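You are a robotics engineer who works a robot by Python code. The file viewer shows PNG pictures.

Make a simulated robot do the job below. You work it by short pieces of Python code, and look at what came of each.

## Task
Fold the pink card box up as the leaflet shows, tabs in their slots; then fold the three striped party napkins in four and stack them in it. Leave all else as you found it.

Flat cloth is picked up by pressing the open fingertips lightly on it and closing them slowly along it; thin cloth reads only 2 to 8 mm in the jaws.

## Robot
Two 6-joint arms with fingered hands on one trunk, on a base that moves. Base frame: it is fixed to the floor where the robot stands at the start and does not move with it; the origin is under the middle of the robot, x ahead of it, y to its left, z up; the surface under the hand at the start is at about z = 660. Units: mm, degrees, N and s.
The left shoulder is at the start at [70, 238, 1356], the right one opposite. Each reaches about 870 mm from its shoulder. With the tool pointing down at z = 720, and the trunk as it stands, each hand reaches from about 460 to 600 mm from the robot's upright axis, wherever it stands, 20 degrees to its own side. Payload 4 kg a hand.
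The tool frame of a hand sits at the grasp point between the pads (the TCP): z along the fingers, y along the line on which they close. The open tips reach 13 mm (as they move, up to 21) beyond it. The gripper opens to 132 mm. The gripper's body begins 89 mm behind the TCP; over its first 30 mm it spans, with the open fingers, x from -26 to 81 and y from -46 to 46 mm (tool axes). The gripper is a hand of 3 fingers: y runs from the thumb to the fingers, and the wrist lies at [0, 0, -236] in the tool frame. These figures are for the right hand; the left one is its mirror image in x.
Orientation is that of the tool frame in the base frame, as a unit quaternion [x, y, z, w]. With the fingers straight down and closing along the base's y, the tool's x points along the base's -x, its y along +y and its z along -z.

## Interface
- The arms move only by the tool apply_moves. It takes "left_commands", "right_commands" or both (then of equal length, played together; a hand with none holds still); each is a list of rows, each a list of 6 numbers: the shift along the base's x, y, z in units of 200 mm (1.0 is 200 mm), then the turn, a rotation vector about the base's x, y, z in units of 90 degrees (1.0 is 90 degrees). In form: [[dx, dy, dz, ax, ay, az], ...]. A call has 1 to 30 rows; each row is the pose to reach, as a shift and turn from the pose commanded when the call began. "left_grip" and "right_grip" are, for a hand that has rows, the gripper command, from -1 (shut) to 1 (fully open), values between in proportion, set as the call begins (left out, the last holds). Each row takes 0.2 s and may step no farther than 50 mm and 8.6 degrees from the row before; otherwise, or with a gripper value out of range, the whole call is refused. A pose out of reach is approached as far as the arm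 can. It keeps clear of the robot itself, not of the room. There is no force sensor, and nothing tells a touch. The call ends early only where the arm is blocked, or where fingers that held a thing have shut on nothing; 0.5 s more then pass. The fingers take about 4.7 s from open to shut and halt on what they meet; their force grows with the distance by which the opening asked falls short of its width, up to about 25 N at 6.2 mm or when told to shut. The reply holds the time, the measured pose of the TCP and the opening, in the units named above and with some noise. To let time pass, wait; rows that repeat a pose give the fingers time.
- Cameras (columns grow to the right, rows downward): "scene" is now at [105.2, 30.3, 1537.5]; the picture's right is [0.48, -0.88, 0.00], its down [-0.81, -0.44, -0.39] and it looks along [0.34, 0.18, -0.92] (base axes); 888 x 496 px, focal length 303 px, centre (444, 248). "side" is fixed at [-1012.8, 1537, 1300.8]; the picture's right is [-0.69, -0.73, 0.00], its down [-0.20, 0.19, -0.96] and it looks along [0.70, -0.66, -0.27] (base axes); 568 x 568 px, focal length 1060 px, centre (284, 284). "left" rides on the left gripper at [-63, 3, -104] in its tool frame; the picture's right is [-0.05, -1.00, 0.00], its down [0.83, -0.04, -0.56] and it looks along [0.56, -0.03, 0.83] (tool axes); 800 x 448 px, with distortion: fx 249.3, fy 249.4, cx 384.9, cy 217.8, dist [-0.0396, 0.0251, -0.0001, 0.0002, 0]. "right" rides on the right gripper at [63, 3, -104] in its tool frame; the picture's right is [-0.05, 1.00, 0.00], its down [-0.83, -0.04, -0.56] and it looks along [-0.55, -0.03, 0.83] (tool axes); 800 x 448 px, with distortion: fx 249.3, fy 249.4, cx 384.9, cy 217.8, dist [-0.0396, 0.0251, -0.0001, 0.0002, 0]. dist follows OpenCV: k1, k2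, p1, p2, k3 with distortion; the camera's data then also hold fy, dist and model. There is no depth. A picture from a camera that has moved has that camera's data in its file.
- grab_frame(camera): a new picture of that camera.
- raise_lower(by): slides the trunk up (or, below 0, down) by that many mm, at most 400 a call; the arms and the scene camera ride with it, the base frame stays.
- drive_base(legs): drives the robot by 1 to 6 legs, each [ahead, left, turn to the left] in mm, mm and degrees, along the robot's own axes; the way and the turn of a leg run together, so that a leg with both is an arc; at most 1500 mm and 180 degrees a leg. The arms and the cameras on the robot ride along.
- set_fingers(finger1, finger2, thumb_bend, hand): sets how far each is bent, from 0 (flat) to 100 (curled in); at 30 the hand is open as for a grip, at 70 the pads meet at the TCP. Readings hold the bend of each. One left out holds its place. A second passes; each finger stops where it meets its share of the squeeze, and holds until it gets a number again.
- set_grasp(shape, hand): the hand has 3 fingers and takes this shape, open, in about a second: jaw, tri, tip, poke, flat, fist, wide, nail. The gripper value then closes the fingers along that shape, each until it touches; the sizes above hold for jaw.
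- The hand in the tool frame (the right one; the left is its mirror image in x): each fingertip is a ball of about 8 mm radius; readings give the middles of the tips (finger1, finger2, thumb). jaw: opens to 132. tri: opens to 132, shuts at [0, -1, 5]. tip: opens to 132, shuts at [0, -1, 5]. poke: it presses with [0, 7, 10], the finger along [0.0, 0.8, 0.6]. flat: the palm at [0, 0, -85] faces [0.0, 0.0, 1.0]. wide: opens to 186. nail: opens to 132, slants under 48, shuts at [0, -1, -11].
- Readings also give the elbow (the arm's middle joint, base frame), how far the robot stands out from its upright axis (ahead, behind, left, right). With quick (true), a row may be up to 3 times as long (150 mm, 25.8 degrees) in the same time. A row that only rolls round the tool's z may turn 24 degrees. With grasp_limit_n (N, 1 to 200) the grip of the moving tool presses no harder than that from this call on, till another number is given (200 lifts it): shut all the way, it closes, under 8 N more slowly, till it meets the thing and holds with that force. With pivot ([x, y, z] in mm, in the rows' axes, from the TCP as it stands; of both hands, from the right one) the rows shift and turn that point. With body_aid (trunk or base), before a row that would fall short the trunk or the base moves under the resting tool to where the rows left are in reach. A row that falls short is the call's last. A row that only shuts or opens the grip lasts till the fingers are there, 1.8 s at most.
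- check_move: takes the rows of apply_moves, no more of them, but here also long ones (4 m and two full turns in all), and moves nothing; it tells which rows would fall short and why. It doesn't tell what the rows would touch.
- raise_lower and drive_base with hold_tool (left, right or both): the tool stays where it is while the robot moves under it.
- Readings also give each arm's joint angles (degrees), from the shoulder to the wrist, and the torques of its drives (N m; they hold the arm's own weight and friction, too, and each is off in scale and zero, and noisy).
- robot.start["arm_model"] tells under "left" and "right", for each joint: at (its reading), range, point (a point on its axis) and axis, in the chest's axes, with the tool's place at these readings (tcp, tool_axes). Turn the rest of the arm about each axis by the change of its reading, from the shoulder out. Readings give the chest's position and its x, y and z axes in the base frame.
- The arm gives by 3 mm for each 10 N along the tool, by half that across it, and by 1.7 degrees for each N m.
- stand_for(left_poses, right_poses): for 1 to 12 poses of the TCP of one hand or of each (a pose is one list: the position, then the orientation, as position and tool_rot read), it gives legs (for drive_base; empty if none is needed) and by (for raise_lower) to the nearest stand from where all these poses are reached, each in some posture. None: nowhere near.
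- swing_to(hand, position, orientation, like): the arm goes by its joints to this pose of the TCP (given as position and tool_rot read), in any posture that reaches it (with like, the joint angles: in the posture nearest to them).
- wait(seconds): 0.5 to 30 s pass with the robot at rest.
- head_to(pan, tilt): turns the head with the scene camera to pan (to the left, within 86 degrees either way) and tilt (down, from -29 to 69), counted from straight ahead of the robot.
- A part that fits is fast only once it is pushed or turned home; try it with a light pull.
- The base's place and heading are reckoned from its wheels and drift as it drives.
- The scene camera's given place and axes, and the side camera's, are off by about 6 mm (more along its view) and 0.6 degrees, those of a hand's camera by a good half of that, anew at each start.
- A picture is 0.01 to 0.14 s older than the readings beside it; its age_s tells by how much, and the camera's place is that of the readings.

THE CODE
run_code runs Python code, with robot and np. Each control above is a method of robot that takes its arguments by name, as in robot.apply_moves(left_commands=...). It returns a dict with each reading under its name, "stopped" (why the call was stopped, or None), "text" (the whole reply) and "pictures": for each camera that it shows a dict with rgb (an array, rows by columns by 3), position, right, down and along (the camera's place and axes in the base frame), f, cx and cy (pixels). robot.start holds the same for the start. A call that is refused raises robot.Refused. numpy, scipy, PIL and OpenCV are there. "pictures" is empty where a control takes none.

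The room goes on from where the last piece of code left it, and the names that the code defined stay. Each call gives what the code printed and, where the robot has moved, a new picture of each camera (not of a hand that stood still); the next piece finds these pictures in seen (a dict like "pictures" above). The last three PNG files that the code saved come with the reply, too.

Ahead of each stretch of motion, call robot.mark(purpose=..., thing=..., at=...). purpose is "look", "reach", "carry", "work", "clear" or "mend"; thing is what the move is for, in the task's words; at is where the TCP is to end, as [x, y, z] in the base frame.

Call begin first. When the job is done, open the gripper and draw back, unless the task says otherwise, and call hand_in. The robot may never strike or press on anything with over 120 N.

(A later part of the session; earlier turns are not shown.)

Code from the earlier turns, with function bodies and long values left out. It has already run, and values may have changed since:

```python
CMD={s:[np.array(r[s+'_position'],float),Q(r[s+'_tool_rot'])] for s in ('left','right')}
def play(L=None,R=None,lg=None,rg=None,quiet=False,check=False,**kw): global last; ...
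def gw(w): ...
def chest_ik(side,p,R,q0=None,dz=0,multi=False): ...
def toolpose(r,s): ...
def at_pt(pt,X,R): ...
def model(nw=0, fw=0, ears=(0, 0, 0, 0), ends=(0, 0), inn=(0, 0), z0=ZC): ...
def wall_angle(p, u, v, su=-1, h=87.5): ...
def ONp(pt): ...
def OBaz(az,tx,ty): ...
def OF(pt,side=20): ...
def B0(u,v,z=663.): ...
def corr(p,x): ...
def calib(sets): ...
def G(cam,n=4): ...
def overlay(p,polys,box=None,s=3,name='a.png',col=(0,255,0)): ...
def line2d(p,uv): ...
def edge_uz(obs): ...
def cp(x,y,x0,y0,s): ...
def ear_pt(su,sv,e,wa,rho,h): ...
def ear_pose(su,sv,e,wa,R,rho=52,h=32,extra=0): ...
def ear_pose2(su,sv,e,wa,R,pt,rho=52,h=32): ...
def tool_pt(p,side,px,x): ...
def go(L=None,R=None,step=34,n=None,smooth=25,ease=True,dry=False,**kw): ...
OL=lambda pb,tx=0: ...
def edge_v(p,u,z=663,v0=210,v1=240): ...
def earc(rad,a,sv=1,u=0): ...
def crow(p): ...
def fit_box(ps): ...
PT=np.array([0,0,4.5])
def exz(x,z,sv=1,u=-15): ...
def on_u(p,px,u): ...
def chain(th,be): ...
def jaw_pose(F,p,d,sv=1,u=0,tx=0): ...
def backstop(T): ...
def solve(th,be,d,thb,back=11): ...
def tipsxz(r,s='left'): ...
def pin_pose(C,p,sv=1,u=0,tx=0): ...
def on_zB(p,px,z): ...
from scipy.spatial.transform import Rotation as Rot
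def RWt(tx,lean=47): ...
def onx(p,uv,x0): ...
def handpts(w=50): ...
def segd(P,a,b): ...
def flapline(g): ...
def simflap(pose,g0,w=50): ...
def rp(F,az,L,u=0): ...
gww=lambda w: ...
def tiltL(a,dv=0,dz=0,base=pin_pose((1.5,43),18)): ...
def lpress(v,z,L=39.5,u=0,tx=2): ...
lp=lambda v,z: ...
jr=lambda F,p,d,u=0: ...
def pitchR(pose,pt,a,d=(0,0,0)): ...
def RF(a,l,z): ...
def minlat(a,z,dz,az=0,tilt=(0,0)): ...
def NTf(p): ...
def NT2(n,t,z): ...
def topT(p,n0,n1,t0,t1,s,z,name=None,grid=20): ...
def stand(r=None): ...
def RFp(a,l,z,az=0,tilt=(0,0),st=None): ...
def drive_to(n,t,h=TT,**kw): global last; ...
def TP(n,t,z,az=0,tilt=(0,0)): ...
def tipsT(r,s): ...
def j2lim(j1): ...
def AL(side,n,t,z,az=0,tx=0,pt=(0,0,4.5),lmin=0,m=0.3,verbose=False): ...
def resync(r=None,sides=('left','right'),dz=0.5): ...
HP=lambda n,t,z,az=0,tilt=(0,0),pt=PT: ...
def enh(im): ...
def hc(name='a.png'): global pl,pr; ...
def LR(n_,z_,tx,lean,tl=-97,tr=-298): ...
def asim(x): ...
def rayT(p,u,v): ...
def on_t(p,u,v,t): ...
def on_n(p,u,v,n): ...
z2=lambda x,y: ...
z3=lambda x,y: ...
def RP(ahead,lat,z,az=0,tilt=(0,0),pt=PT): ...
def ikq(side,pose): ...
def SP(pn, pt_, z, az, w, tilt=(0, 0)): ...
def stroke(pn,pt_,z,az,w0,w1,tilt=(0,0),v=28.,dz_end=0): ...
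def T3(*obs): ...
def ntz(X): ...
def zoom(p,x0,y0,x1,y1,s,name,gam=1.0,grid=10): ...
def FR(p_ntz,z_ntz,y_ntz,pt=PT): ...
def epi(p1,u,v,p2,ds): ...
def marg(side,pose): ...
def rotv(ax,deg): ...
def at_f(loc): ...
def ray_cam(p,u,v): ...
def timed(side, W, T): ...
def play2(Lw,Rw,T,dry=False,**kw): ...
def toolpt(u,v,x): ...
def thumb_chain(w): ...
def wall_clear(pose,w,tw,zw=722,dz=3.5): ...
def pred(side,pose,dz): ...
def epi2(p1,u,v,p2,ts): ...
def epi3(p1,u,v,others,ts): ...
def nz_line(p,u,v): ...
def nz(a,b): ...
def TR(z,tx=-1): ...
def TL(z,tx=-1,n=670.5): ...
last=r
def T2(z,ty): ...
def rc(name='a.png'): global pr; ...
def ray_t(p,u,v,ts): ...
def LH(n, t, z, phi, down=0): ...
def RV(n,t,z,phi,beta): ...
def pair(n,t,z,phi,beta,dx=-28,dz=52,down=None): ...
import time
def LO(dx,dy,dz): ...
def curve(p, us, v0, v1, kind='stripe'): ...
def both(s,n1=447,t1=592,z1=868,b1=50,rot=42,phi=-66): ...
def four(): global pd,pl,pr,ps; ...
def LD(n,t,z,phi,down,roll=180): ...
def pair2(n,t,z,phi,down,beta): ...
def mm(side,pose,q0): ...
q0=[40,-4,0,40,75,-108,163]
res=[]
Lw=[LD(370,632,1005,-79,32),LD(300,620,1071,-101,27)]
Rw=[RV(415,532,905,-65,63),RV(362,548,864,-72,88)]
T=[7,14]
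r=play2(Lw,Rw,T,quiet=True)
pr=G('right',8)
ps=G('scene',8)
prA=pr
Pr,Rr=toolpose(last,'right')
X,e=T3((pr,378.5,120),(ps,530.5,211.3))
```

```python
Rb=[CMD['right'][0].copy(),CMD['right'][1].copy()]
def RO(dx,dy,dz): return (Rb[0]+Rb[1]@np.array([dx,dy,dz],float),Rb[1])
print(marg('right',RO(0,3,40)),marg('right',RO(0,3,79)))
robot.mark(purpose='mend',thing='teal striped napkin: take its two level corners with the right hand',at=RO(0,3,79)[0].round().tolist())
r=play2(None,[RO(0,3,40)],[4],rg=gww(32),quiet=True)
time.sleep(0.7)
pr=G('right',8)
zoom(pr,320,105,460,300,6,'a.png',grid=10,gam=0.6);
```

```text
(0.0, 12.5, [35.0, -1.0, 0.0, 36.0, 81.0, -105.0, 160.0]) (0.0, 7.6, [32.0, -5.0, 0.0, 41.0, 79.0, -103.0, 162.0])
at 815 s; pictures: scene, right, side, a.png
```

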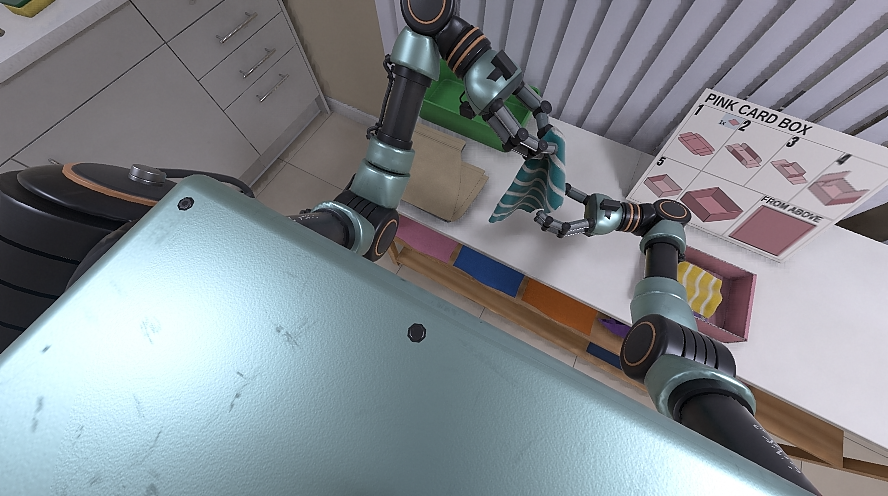

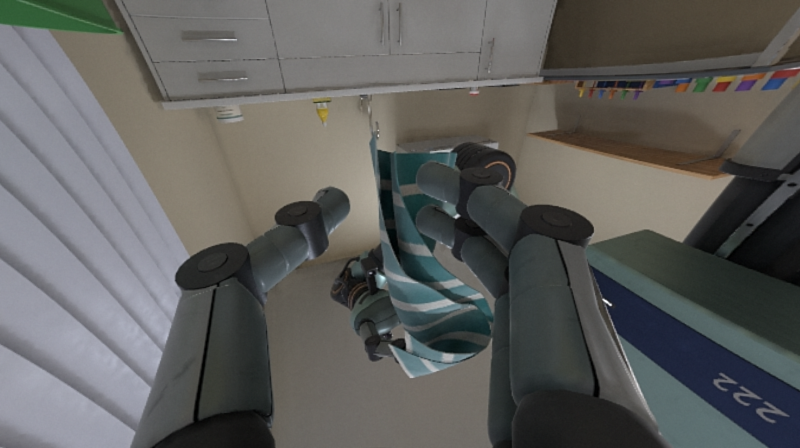

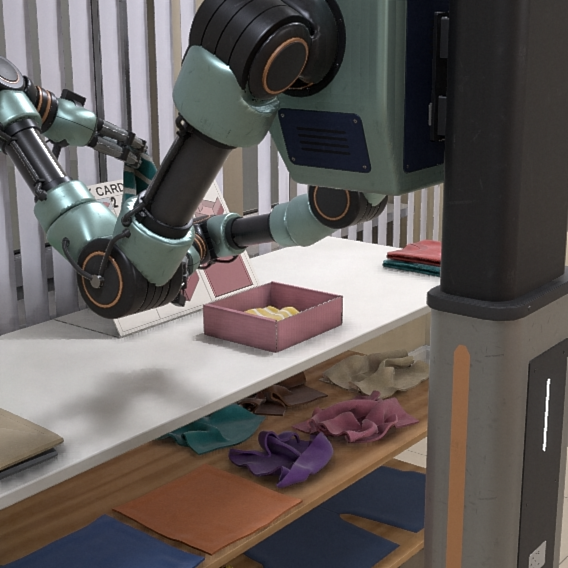

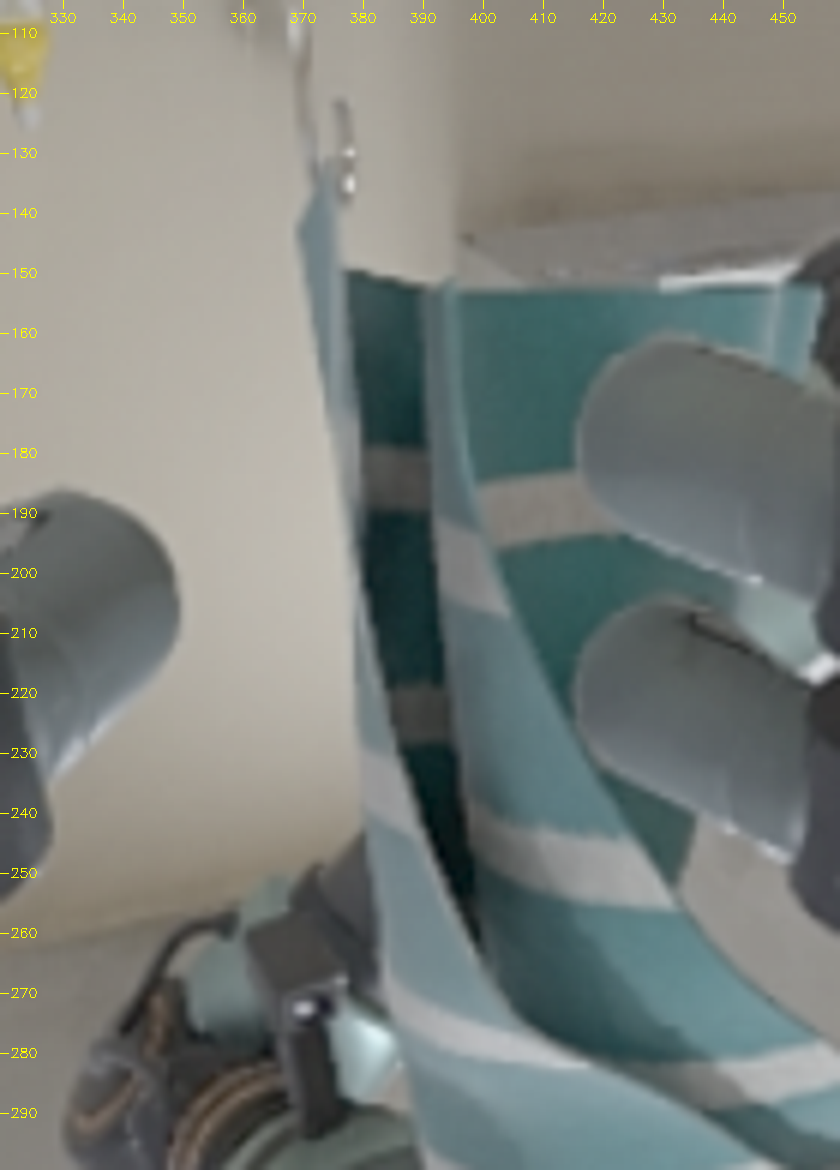

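```python
for nm,a,b in (('A',(378.2,119),(374.5,131)),('B',(395.3,132),(394.7,151)),('B+3',(402,172),(401.5,200.5)),('B+2',(425,212.5),(427.5,251)),('A+2',(389,205),(386.5,239.5)),('A+1',(409,241),(408,279.5))):
    X,e=T3((prA,*a),(pr,*b)); print(nm,(Rr.T@(X-Pr)).round(1),[x.tolist() for x in e])
```

```text
A [ 14.9  -4.8 122.7] [[1.1, 0.4], [-1.4, -0.5]]
B [19.   8.  63.5] [[1.5, 0.1], [-1.9, -0.1]]
B+3 [-5.4 11.1 54. ] [[0.8, 0.0], [-1.1, -0.0]]
B+2 [-29.6  24.9  39.7] [[-0.2, 0.0], [0.3, -0.0]]
A+2 [-28.9   1.5  50.5] [[1.2, 0.1], [-1.5, -0.1]]
A+1 [-61.1  14.8  48.2] [[-0.1, 0.0], [0.1, -0.0]]
at 815 s; pictures: none, as the robot has not moved
```

```python
robot.mark(purpose='mend',thing='teal striped napkin: take its two level corners with the right hand',at=RO(0,4,74)[0].round().tolist())
r=play2(None,[RO(0,5,60),RO(0,3,74)],[3,5],quiet=True)
pa=G('right',3); ps=G('scene',5)
zoom(pa,300,120,480,300,6,'a.png',grid=10,gam=0.6)
zoom(ps,495,175,575,235,14,'b.png',grid=5,gam=0.8);
```

```text
at 817 s; pictures: scene, right, side, a.png, b.png
```

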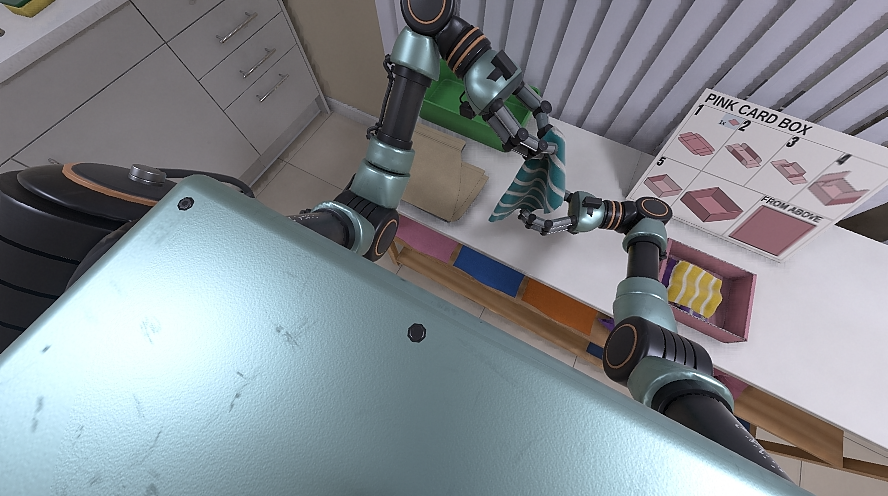

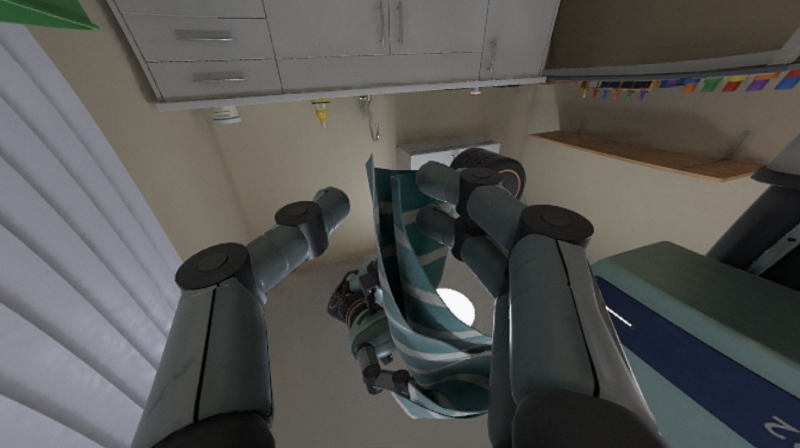

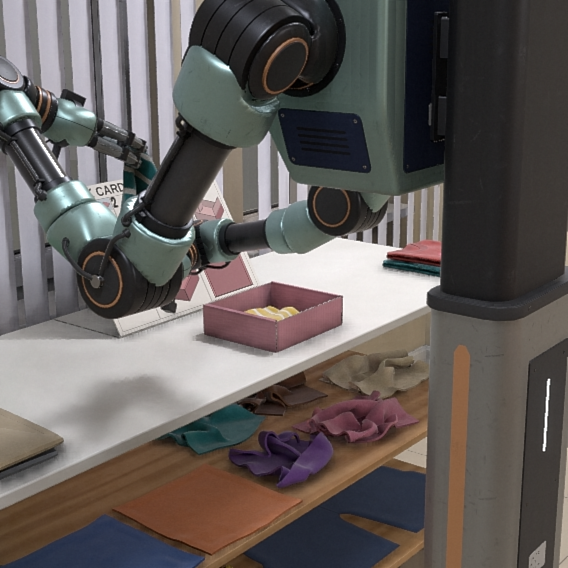

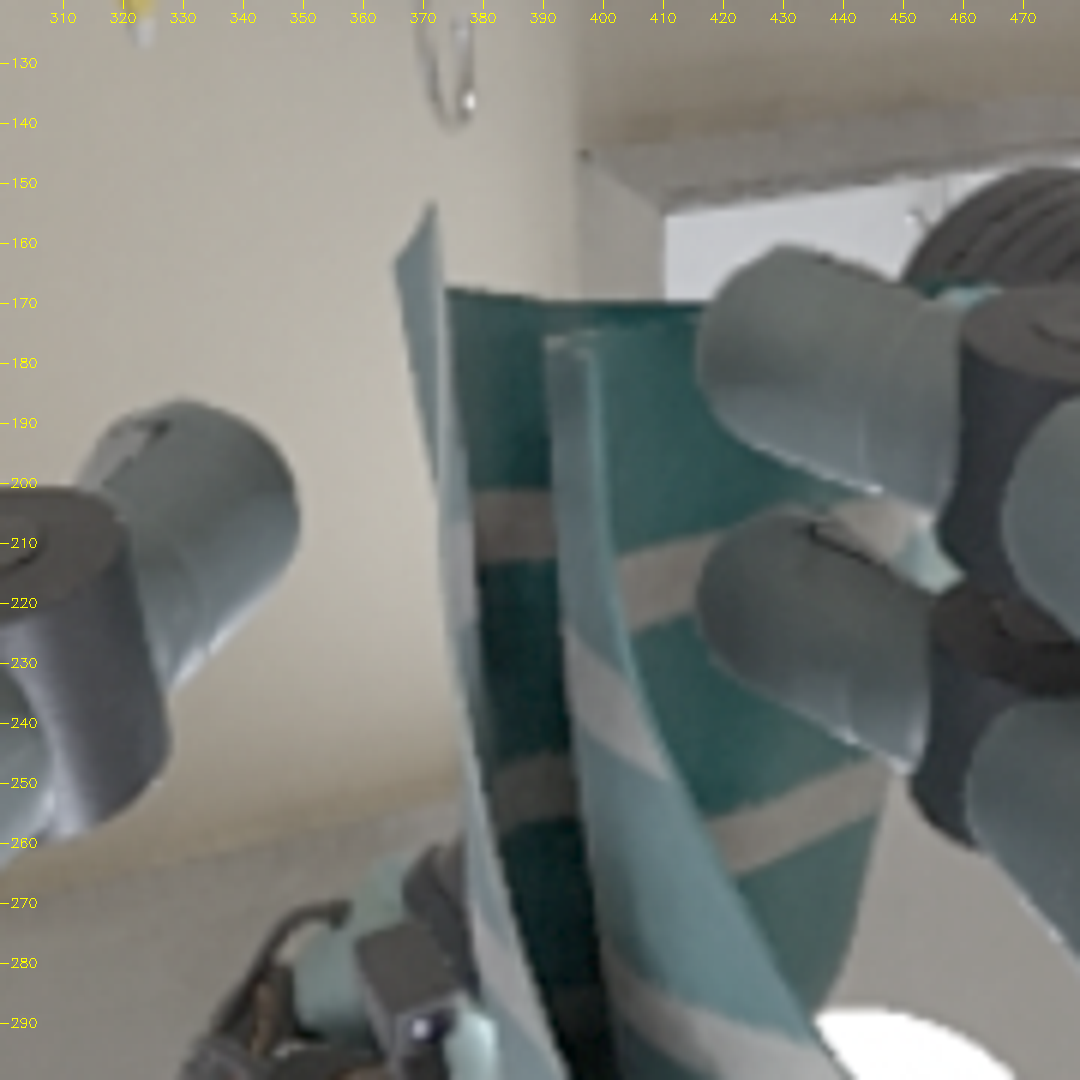

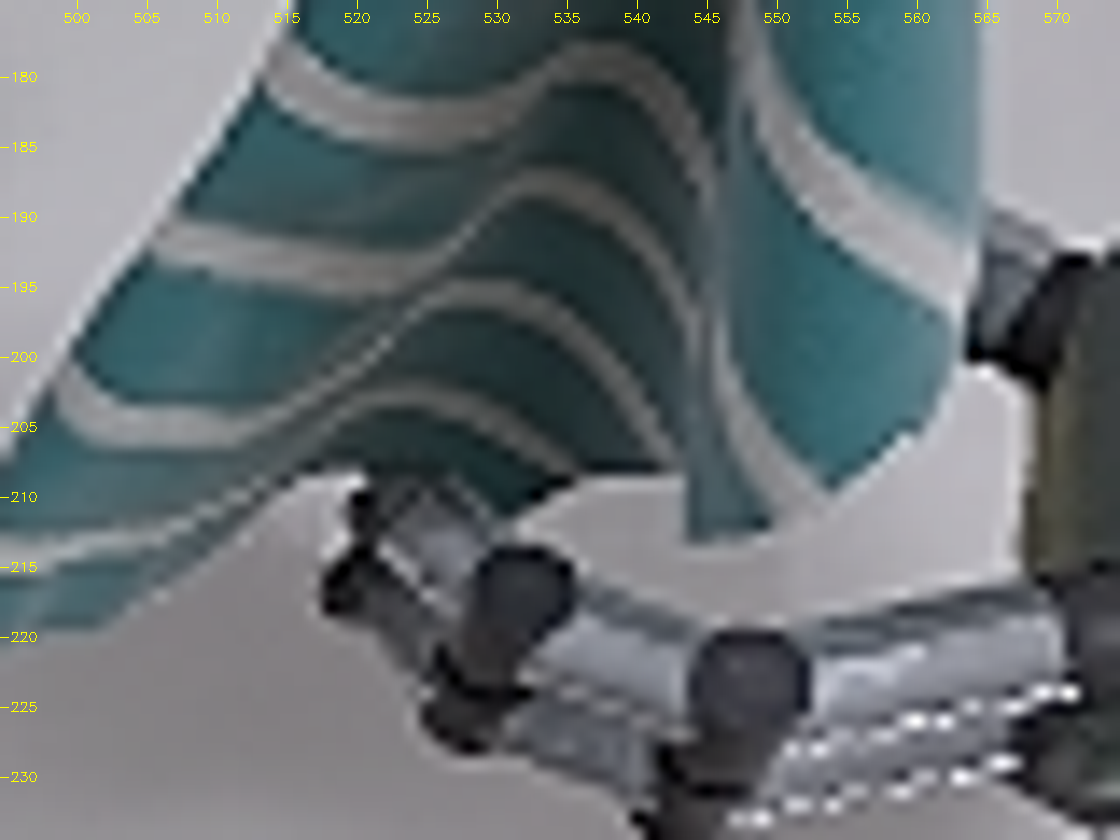

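```python
P3,R3=toolpose(last,'right')
for nm,a,b,c in (('A',(378.2,119),(374.5,131),(371.5,153)),('B',(395.3,132),(394.7,151),(398,179)),('B+3',(402,172),(401.5,200.5),(407,243))):
    X,e=T3((prA,*a),(pr,*b),(pa,*c)); X2,e2=T3((pr,*b),(pa,*c)); print(nm,(R3.T@(X-P3)).round(1),[x.tolist() for x in e],(R3.T@(X2-P3)).round(1))
```

```text
A [27.4 -5.9  3.1] [[2.2, -0.6], [-2.1, 1.8], [-0.9, -1.3]] [ 33.   -3.9 -15. ]
B [ 22.8   4.8 -16.2] [[1.9, -0.2], [-1.7, 0.5], [-1.0, -0.2]] [ 23.7   5.4 -18.4]
B+3 [  0.4   7.5 -27.3] [[1.1, -0.6], [-1.0, 1.2], [-0.5, -0.6]] [  3.1   7.7 -30.9]
at 817 s; pictures: none, as the robot has not moved
```

```python
robot.mark(purpose='mend',thing='teal striped napkin: take its two level corners with the right hand',at=CMD['right'][0].round().tolist())
r=play(R=[CMD['right']],rg=-1,grasp_limit_n=10,quiet=True)
time.sleep(0.8)
pa=G('right',3); zoom(pa,300,120,480,300,6,'a.png',grid=10,gam=0.6)
print(r['right_width'],r['right_fingertips'],tipsT(r,'right'))
Lw=[LD(335,660,1030,-93,28),LD(380,700,965,-84,30)]
Rw=[RV(362,592,885,-68,63),RV(410,560,905,-60,38)]
T=[6,11]
for a,b in list(zip(timed('left',Lw,T),timed('right',Rw,T))): print(marg('left',a),marg('right',b),round(np.linalg.norm(a[0]-b[0])))
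```

```text
0.0 [[12.4, 3.9, 7.8], [-11.8, 4.3, 5.8], [0.2, -6.9, 4.6]] [[331.8, 617.6, 853.6], [331.5, 616.8, 877.9], [342.8, 618.5, 866.0]]
(0.0, 15.3, [27.0, 4.0, 0.0, 107.0, 80.0, -114.0, -140.0]) (0.0, 7.7, [31.0, -4.0, 0.0, 47.0, 77.0, -104.0, 166.0]) 207
(0.0, 16.7, [27.0, 6.0, 0.0, 107.0, 80.0, -113.0, -141.0]) (0.0, 7.6, [31.0, -5.0, 0.0, 51.0, 73.0, -104.0, 169.0]) 198
(0.0, 18.0, [26.0, 7.0, 0.0, 107.0, 80.0, -111.0, -142.0]) (0.0, 7.5, [31.0, -5.0, 0.0, 54.0, 70.0, -105.0, 171.0]) 190
(0.0, 19.2, [26.0, 9.0, 0.0, 106.0, 80.0, -110.0, -143.0]) (2.6, 7.8, [32.0, -5.0, 0.0, 56.0, 66.0, -106.0, 172.0]) 181
(0.0, 20.5, [25.0, 10.0, 0.0, 105.0, 80.0, -108.0, -144.0]) (7.3, 8.2, [34.0, -5.0, 0.0, 56.0, 62.0, -107.0, 172.0]) 173
(0.0, 21.6, [25.0, 11.0, 0.0, 104.0, 80.0, -107.0, -145.0]) (11.1, 8.6, [36.0, -5.0, 0.0, 56.0, 58.0, -108.0, 172.0]) 166
(0.0, 22.7, [24.0, 12.0, 0.0, 103.0, 80.0, -105.0, -147.0]) (10.9, 8.4, [38.0, -6.0, 0.0, 57.0, 53.0, -110.0, 172.0]) 160
(0.0, 23.7, [23.0, 14.0, 0.0, 101.0, 79.0, -103.0, -148.0]) (8.5, 8.2, [40.0, -7.0, 0.0, 58.0, 48.0, -112.0, 172.0]) 156
(0.0, 24.5, [23.0, 15.0, 0.0, 100.0, 78.0, -101.0, -150.0]) (3.9, 7.8, [41.0, -8.0, 0.0, 59.0, 43.0, -114.0, 172.0]) 154
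(0.0, 25.2, [22.0, 15.0, 0.0, 97.0, 77.0, -99.0, -151.0]) (0.2, 7.6, [44.0, -9.0, 0.0, 59.0, 37.0, -115.0, 171.0]) 156
(0.0, 25.8, [22.0, 16.0, 0.0, 95.0, 77.0, -97.0, -153.0]) (2.5, 6.9, [47.0, -10.0, 0.0, 56.0, 32.0, -115.0, 169.0]) 161
at 820 s; pictures: scene, right, side, a.png
```

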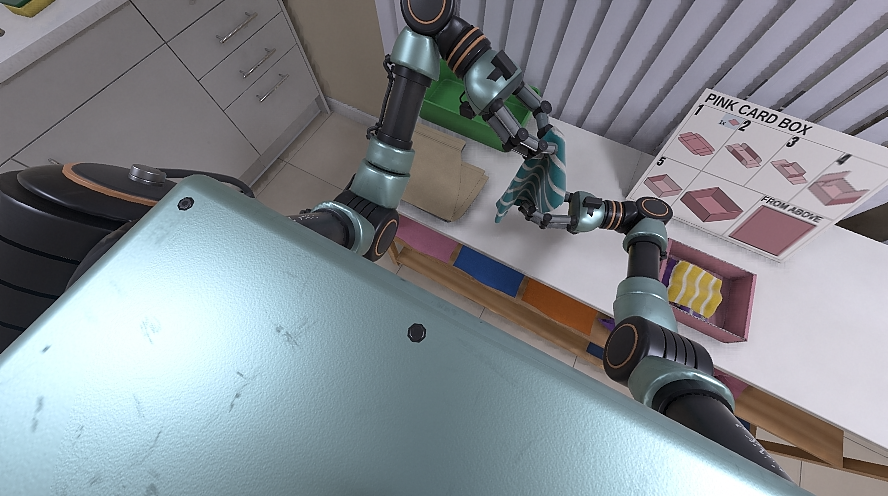

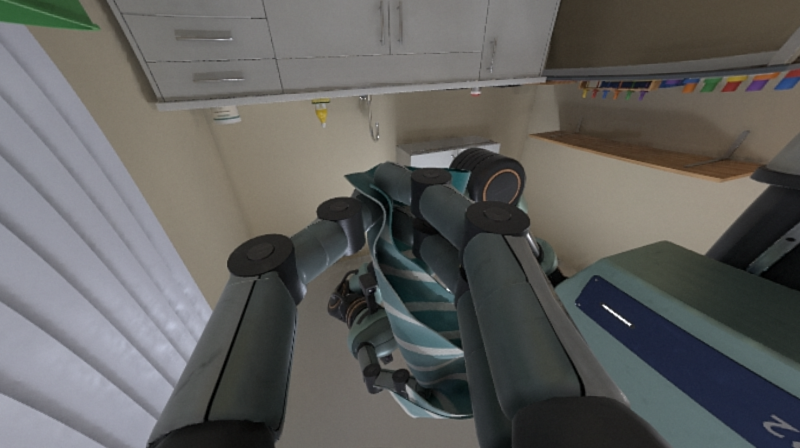

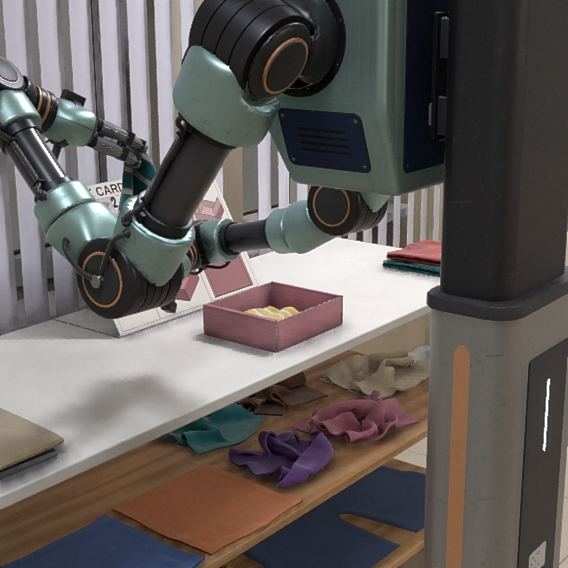

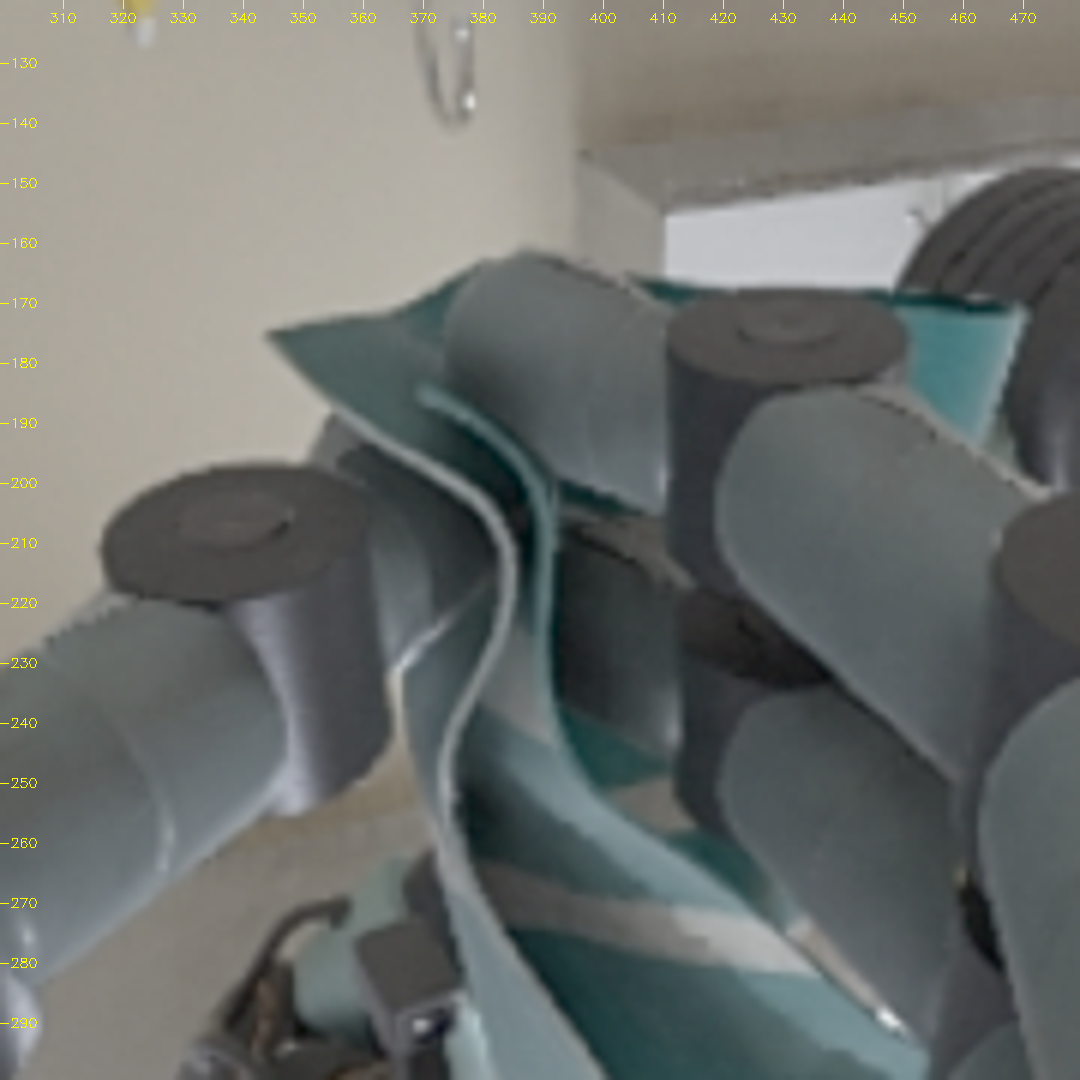

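```python
def RR(n,t,z,phi,beta,roll):
    P,R=RV(n,t,z,phi,beta); return at_pt(PT,NT2(n,t,z),R@Rot.from_euler('z',-roll,degrees=True).as_matrix())
Lw=[LD(335,655,1025,-93,28),LD(385,685,950,-84,30)]
Rw=[RR(368,585,868,-70,62,15),RR(415,535,872,-70,36,35)]
T=[6,11]
for a,b in list(zip(timed('left',Lw,T),timed('right',Rw,T)))[::2]: print(marg('left',a)[:2],marg('right',b),round(np.linalg.norm(a[0]-b[0])))
play2(Lw,Rw,T,dry=True)
for p in (RR(430,505,862,-85,26,100),RR(435,492,850,-90,20,180),HP(435,492,850,0,(-6,-20))): print(marg('right',p))
for n,t,z,dn in ((435,520,790,20),(435,520,760,20),(435,520,790,0),(435,590,800,20)): print(marg('left',LH(n,t,z,-90,dn)),marg('left',LH(n,t,z,-78,dn)))
```

```text
(0.0, 15.2) (0.0, 8.1, [32.0, -4.0, 0.0, 45.0, 76.0, -103.0, 162.0]) 210
(0.0, 17.6) (0.0, 8.2, [32.0, -4.0, 0.0, 51.0, 69.0, -105.0, 162.0]) 197
(0.0, 19.5) (0.0, 8.4, [33.0, -5.0, 0.0, 57.0, 61.0, -106.0, 160.0]) 184
(0.0, 21.2) (0.0, 8.5, [35.0, -5.0, 0.0, 60.0, 53.0, -108.0, 156.0]) 174
(0.0, 22.2) (0.0, 8.6, [38.0, -6.0, 0.0, 62.0, 42.0, -110.0, 148.0]) 170
(0.0, 22.6) (0.0, 8.4, [40.0, -7.0, 0.0, 64.0, 32.0, -111.0, 140.0]) 177
in reach
(0.0, 6.4, [35.0, -7.0, 0.0, 73.0, 21.0, -108.0, 86.0])
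(0.0, 4.8, [35.0, -9.0, 0.0, 74.0, 13.0, -107.0, 9.0])
(0.0, 2.2, [30.0, -10.0, 0.0, 82.0, 11.0, -104.0, 8.0])
(0.2, 10.1, [49.0, -7.0, 0.0, 11.0, 71.0, -74.0, -27.0]) (0.0, 2.7, [27.0, -8.0, 0.0, 50.0, 66.0, -69.0, -8.0])
(14.6, 10.0, [46.0, -7.0, 0.0, 11.0, 71.0, -72.0, -29.0]) (0.0, 4.4, [30.0, -8.0, 0.0, 37.0, 70.0, -66.0, -16.0])
(39.6, 11.2, [43.0, -5.0, 0.0, 11.0, 89.0, -81.0, -36.0]) (11.4, 9.6, [40.0, -6.0, 0.0, 11.0, 97.0, -74.0, -40.0])
(0.0, 14.8, [40.0, -0.0, 0.0, 31.0, 71.0, -83.0, -19.0]) (0.0, 9.6, [25.0, -1.0, 0.0, 55.0, 71.0, -75.0, -6.0])
at 820 s; pictures: scene, side
```

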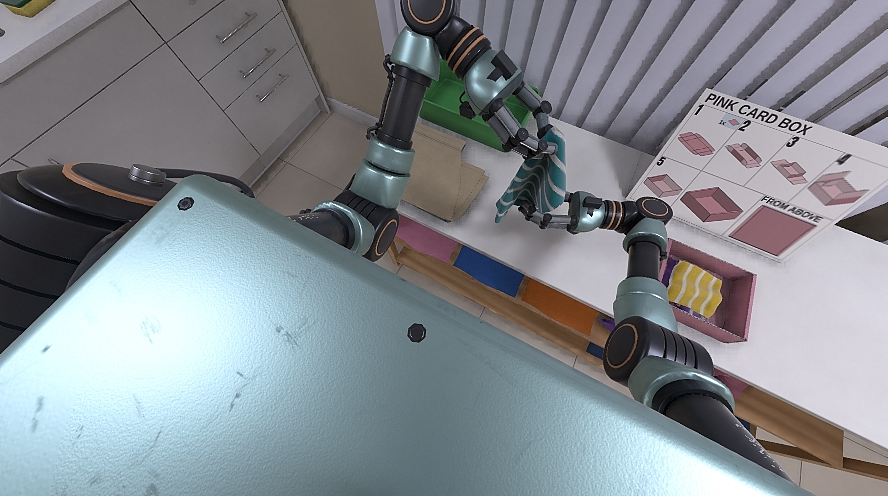

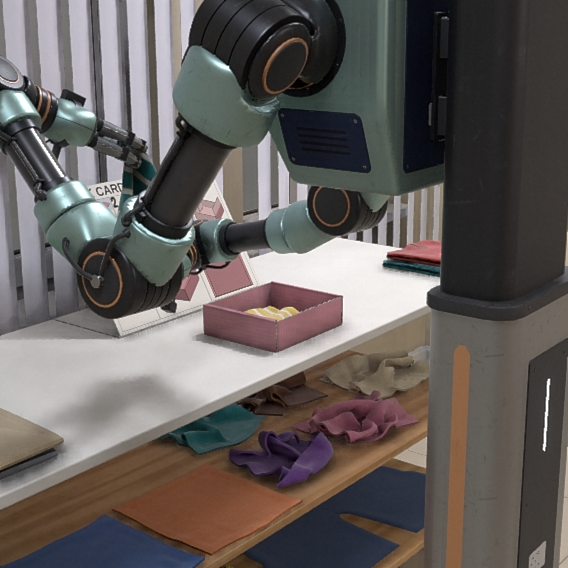

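```python
robot.mark(purpose='mend',thing='teal striped napkin: hang it from the lined-up corners',at=Rw[-1][0].round().tolist())
r=play2(Lw,Rw,T,quiet=True)
Lw2=[LD(385,686,950,-84,30),LD(382,712,962,-84,30),LD(385,735,960,-84,28,160)]
play2(Lw2,None,[3,6,9],dry=True)
r=play2(Lw2,None,[3,6,9],lg=gw(46),quiet=True)
z0=r['chest position'][2]
r=robot.raise_lower(by=100); last=r
for s in ('left','right'): CMD[s][0]=CMD[s][0]+np.array([0,0,r['chest position'][2]-z0])
print(r['chest position'],tipsT(r,'left'),tipsT(r,'right'))
time.sleep(1)
four()
```

```text
in reach
[-228.4, 554.0, 1345.4] [[352.0, 731.2, 1058.0], [361.1, 720.4, 1078.0], [414.7, 742.6, 1049.3]] [[421.5, 529.7, 966.6], [402.4, 537.3, 977.0], [419.7, 539.7, 977.3]]
at 830 s; pictures: scene, right, left, side, a.png, b.png, c.png
```

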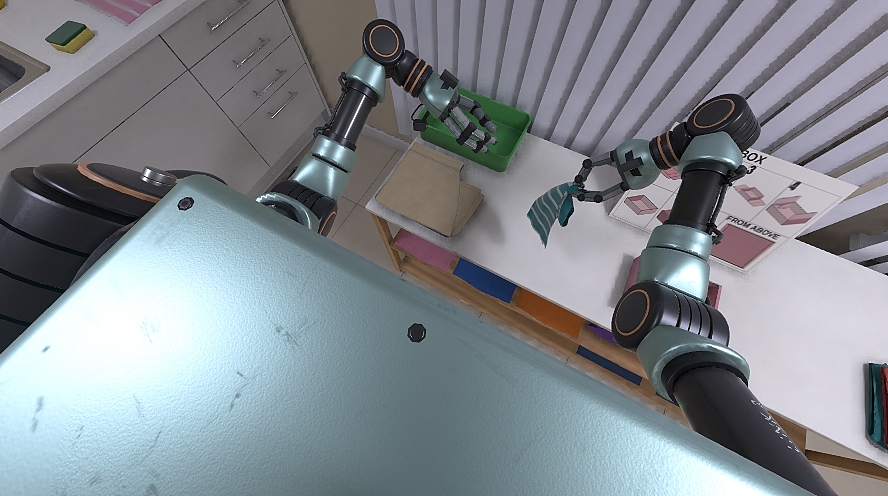

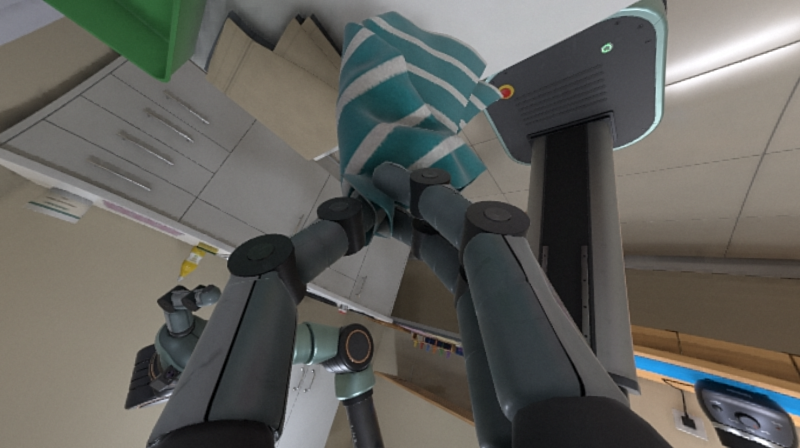

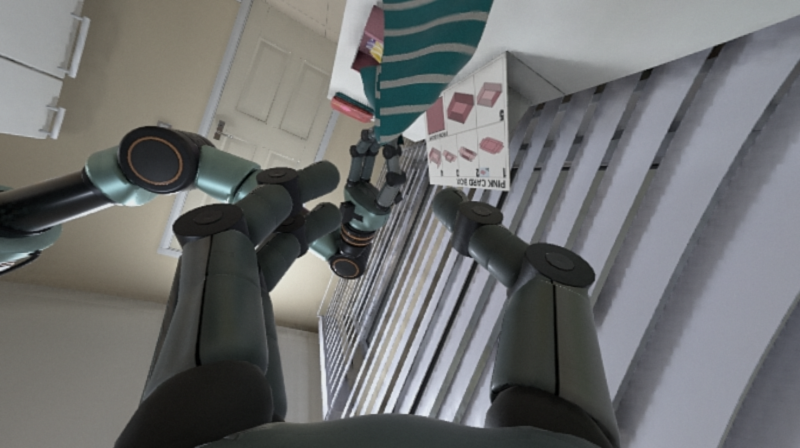

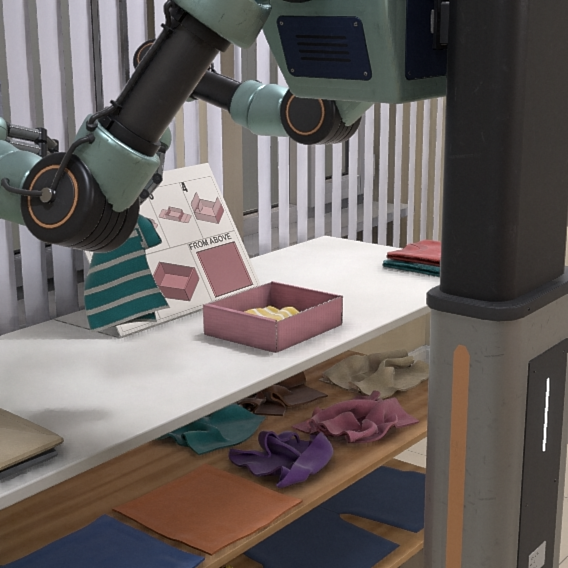

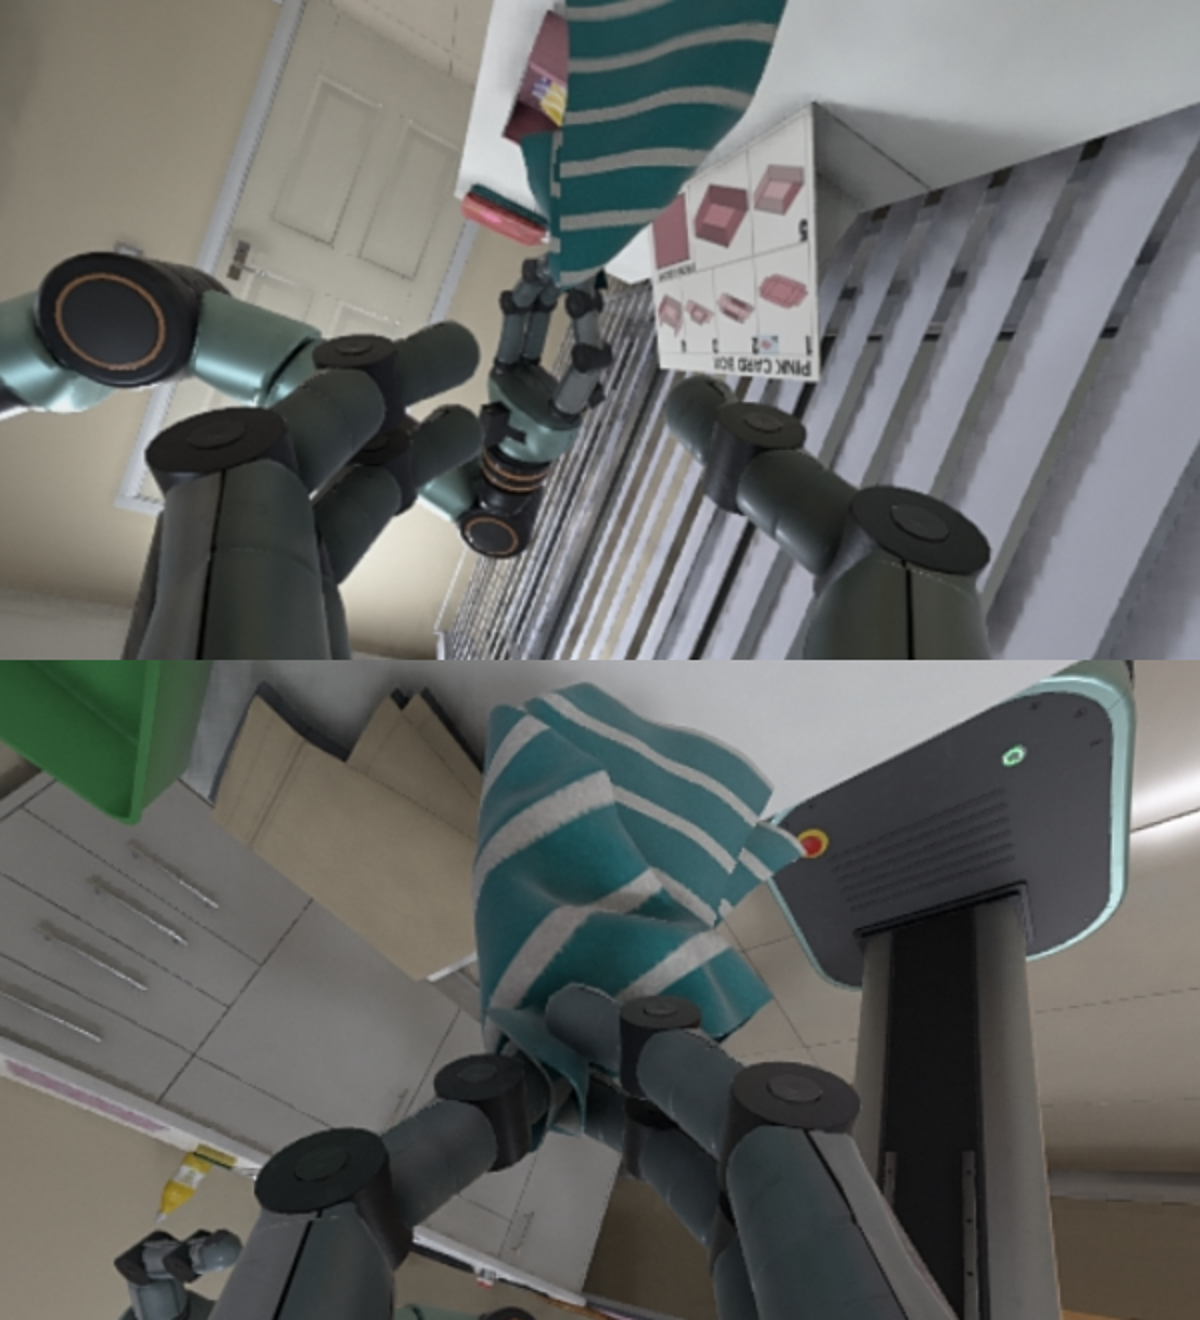

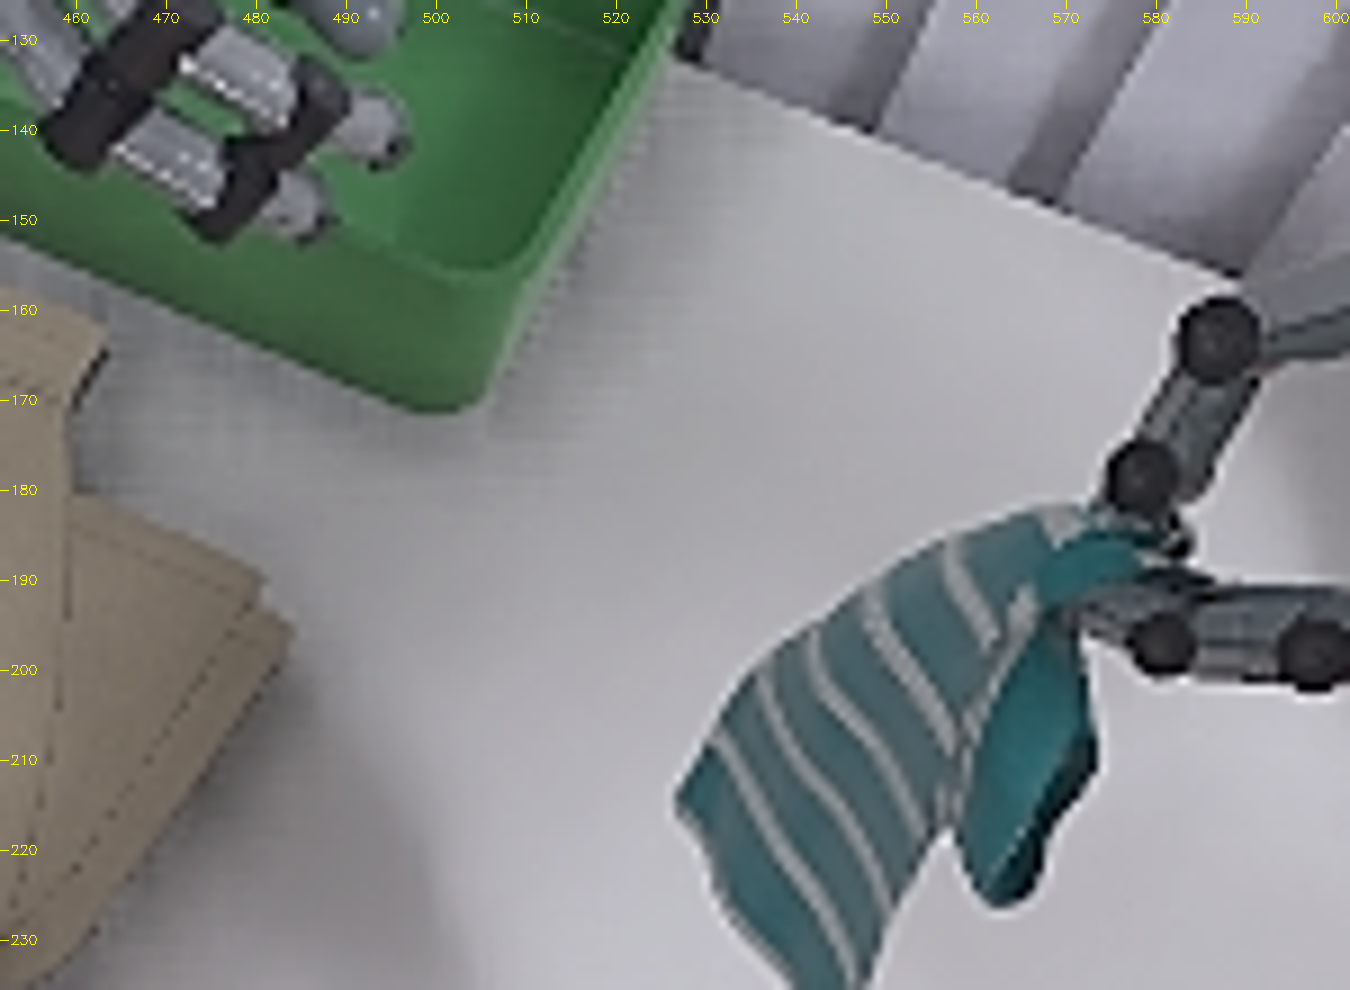

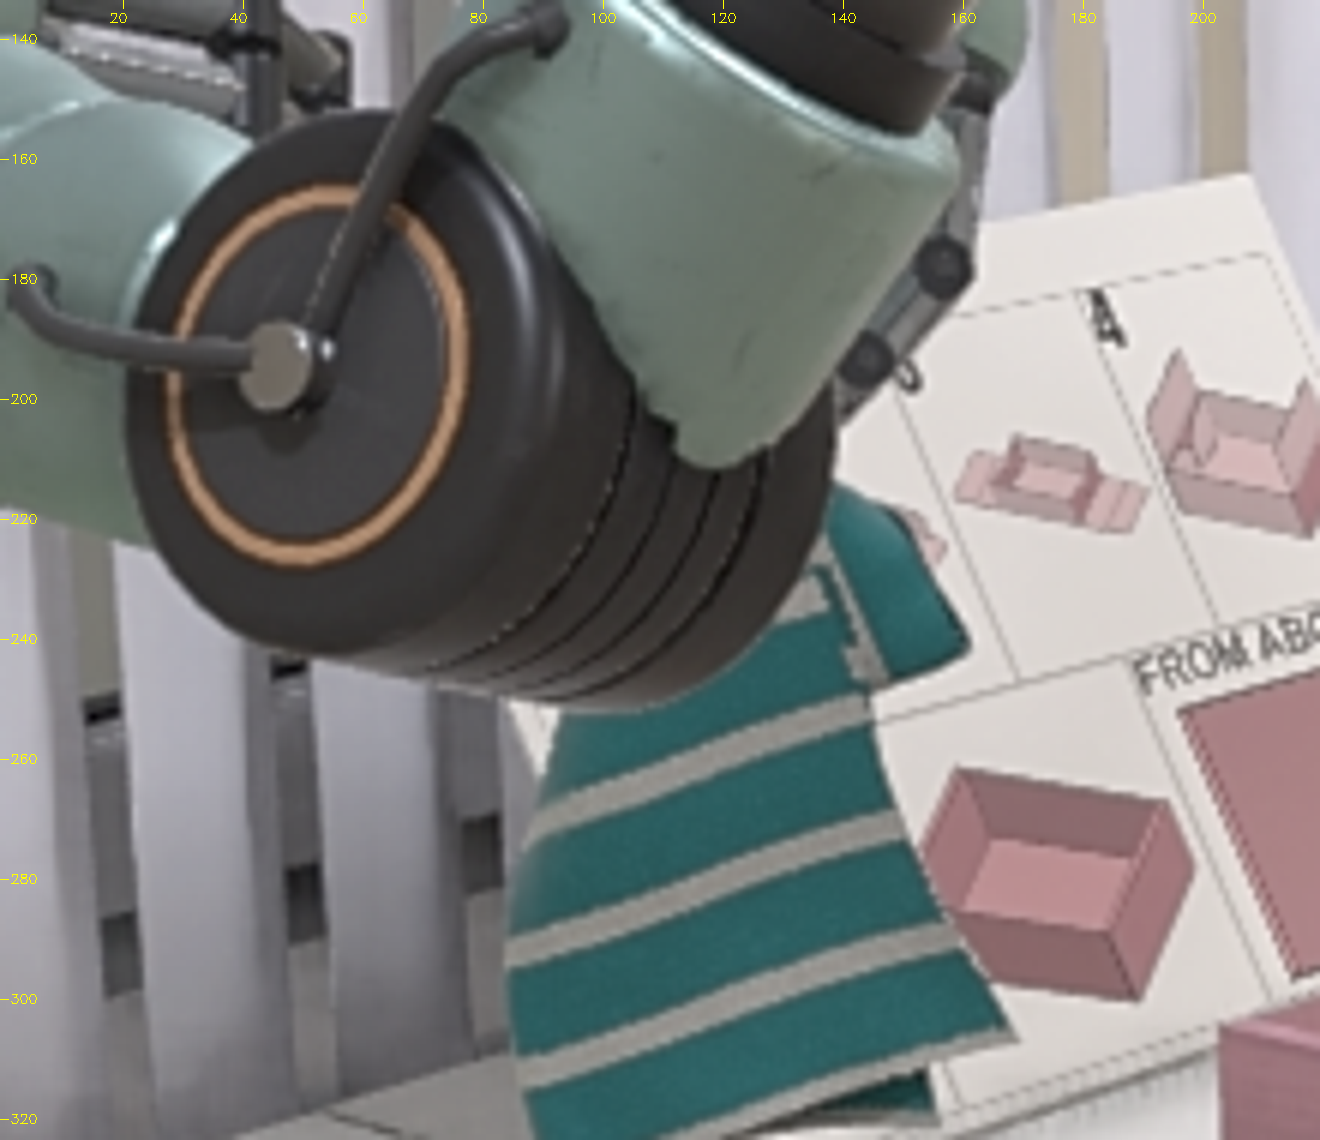

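```python
pr=G('right',5); ps=G('scene',8); pd=G('side',6); pl=G('left',4)
zoom(pr,330,0,520,250,5,'a.png',grid=10,gam=0.7)
zoom(ps,520,172,600,252,13,'b.png',grid=5,gam=0.7)
Pr,Rr=toolpose(last,'right')
for nm,obs in (('tube end',[(pr,485,167),(pd,161,242),(ps,563,226)]),('tube +3',[(pr,462,137),(pd,146,248),(ps,557,219)]),('corner1',[(pr,502,95),(pd,169,307)]),('corner2',[(pr,486,65),(pd,156,320)])):
    X,e=T3(*obs); print(nm,ntz(X).round(),(Rr.T@(X-Pr)).round(),[x.tolist() for x in e])
```

```text
tube end [361. 518. 914.] [-6. 65. 56.] [[-4.1, 1.4], [0.0, 0.7], [1.1, 0.7]]
tube +3 [381. 532. 901.] [ 9. 48. 70.] [[-8.7, 4.6], [0.3, 2.3], [2.6, 1.0]]
corner1 [345. 522. 812.] [ 27. 107. 144.] [[-0.7, -0.3], [0.4, -0.0]]
corner2 [366. 531. 789.] [ 50.  95. 164.] [[-0.5, -0.2], [0.3, 0.0]]
at 830 s; pictures: a.png, b.png
```

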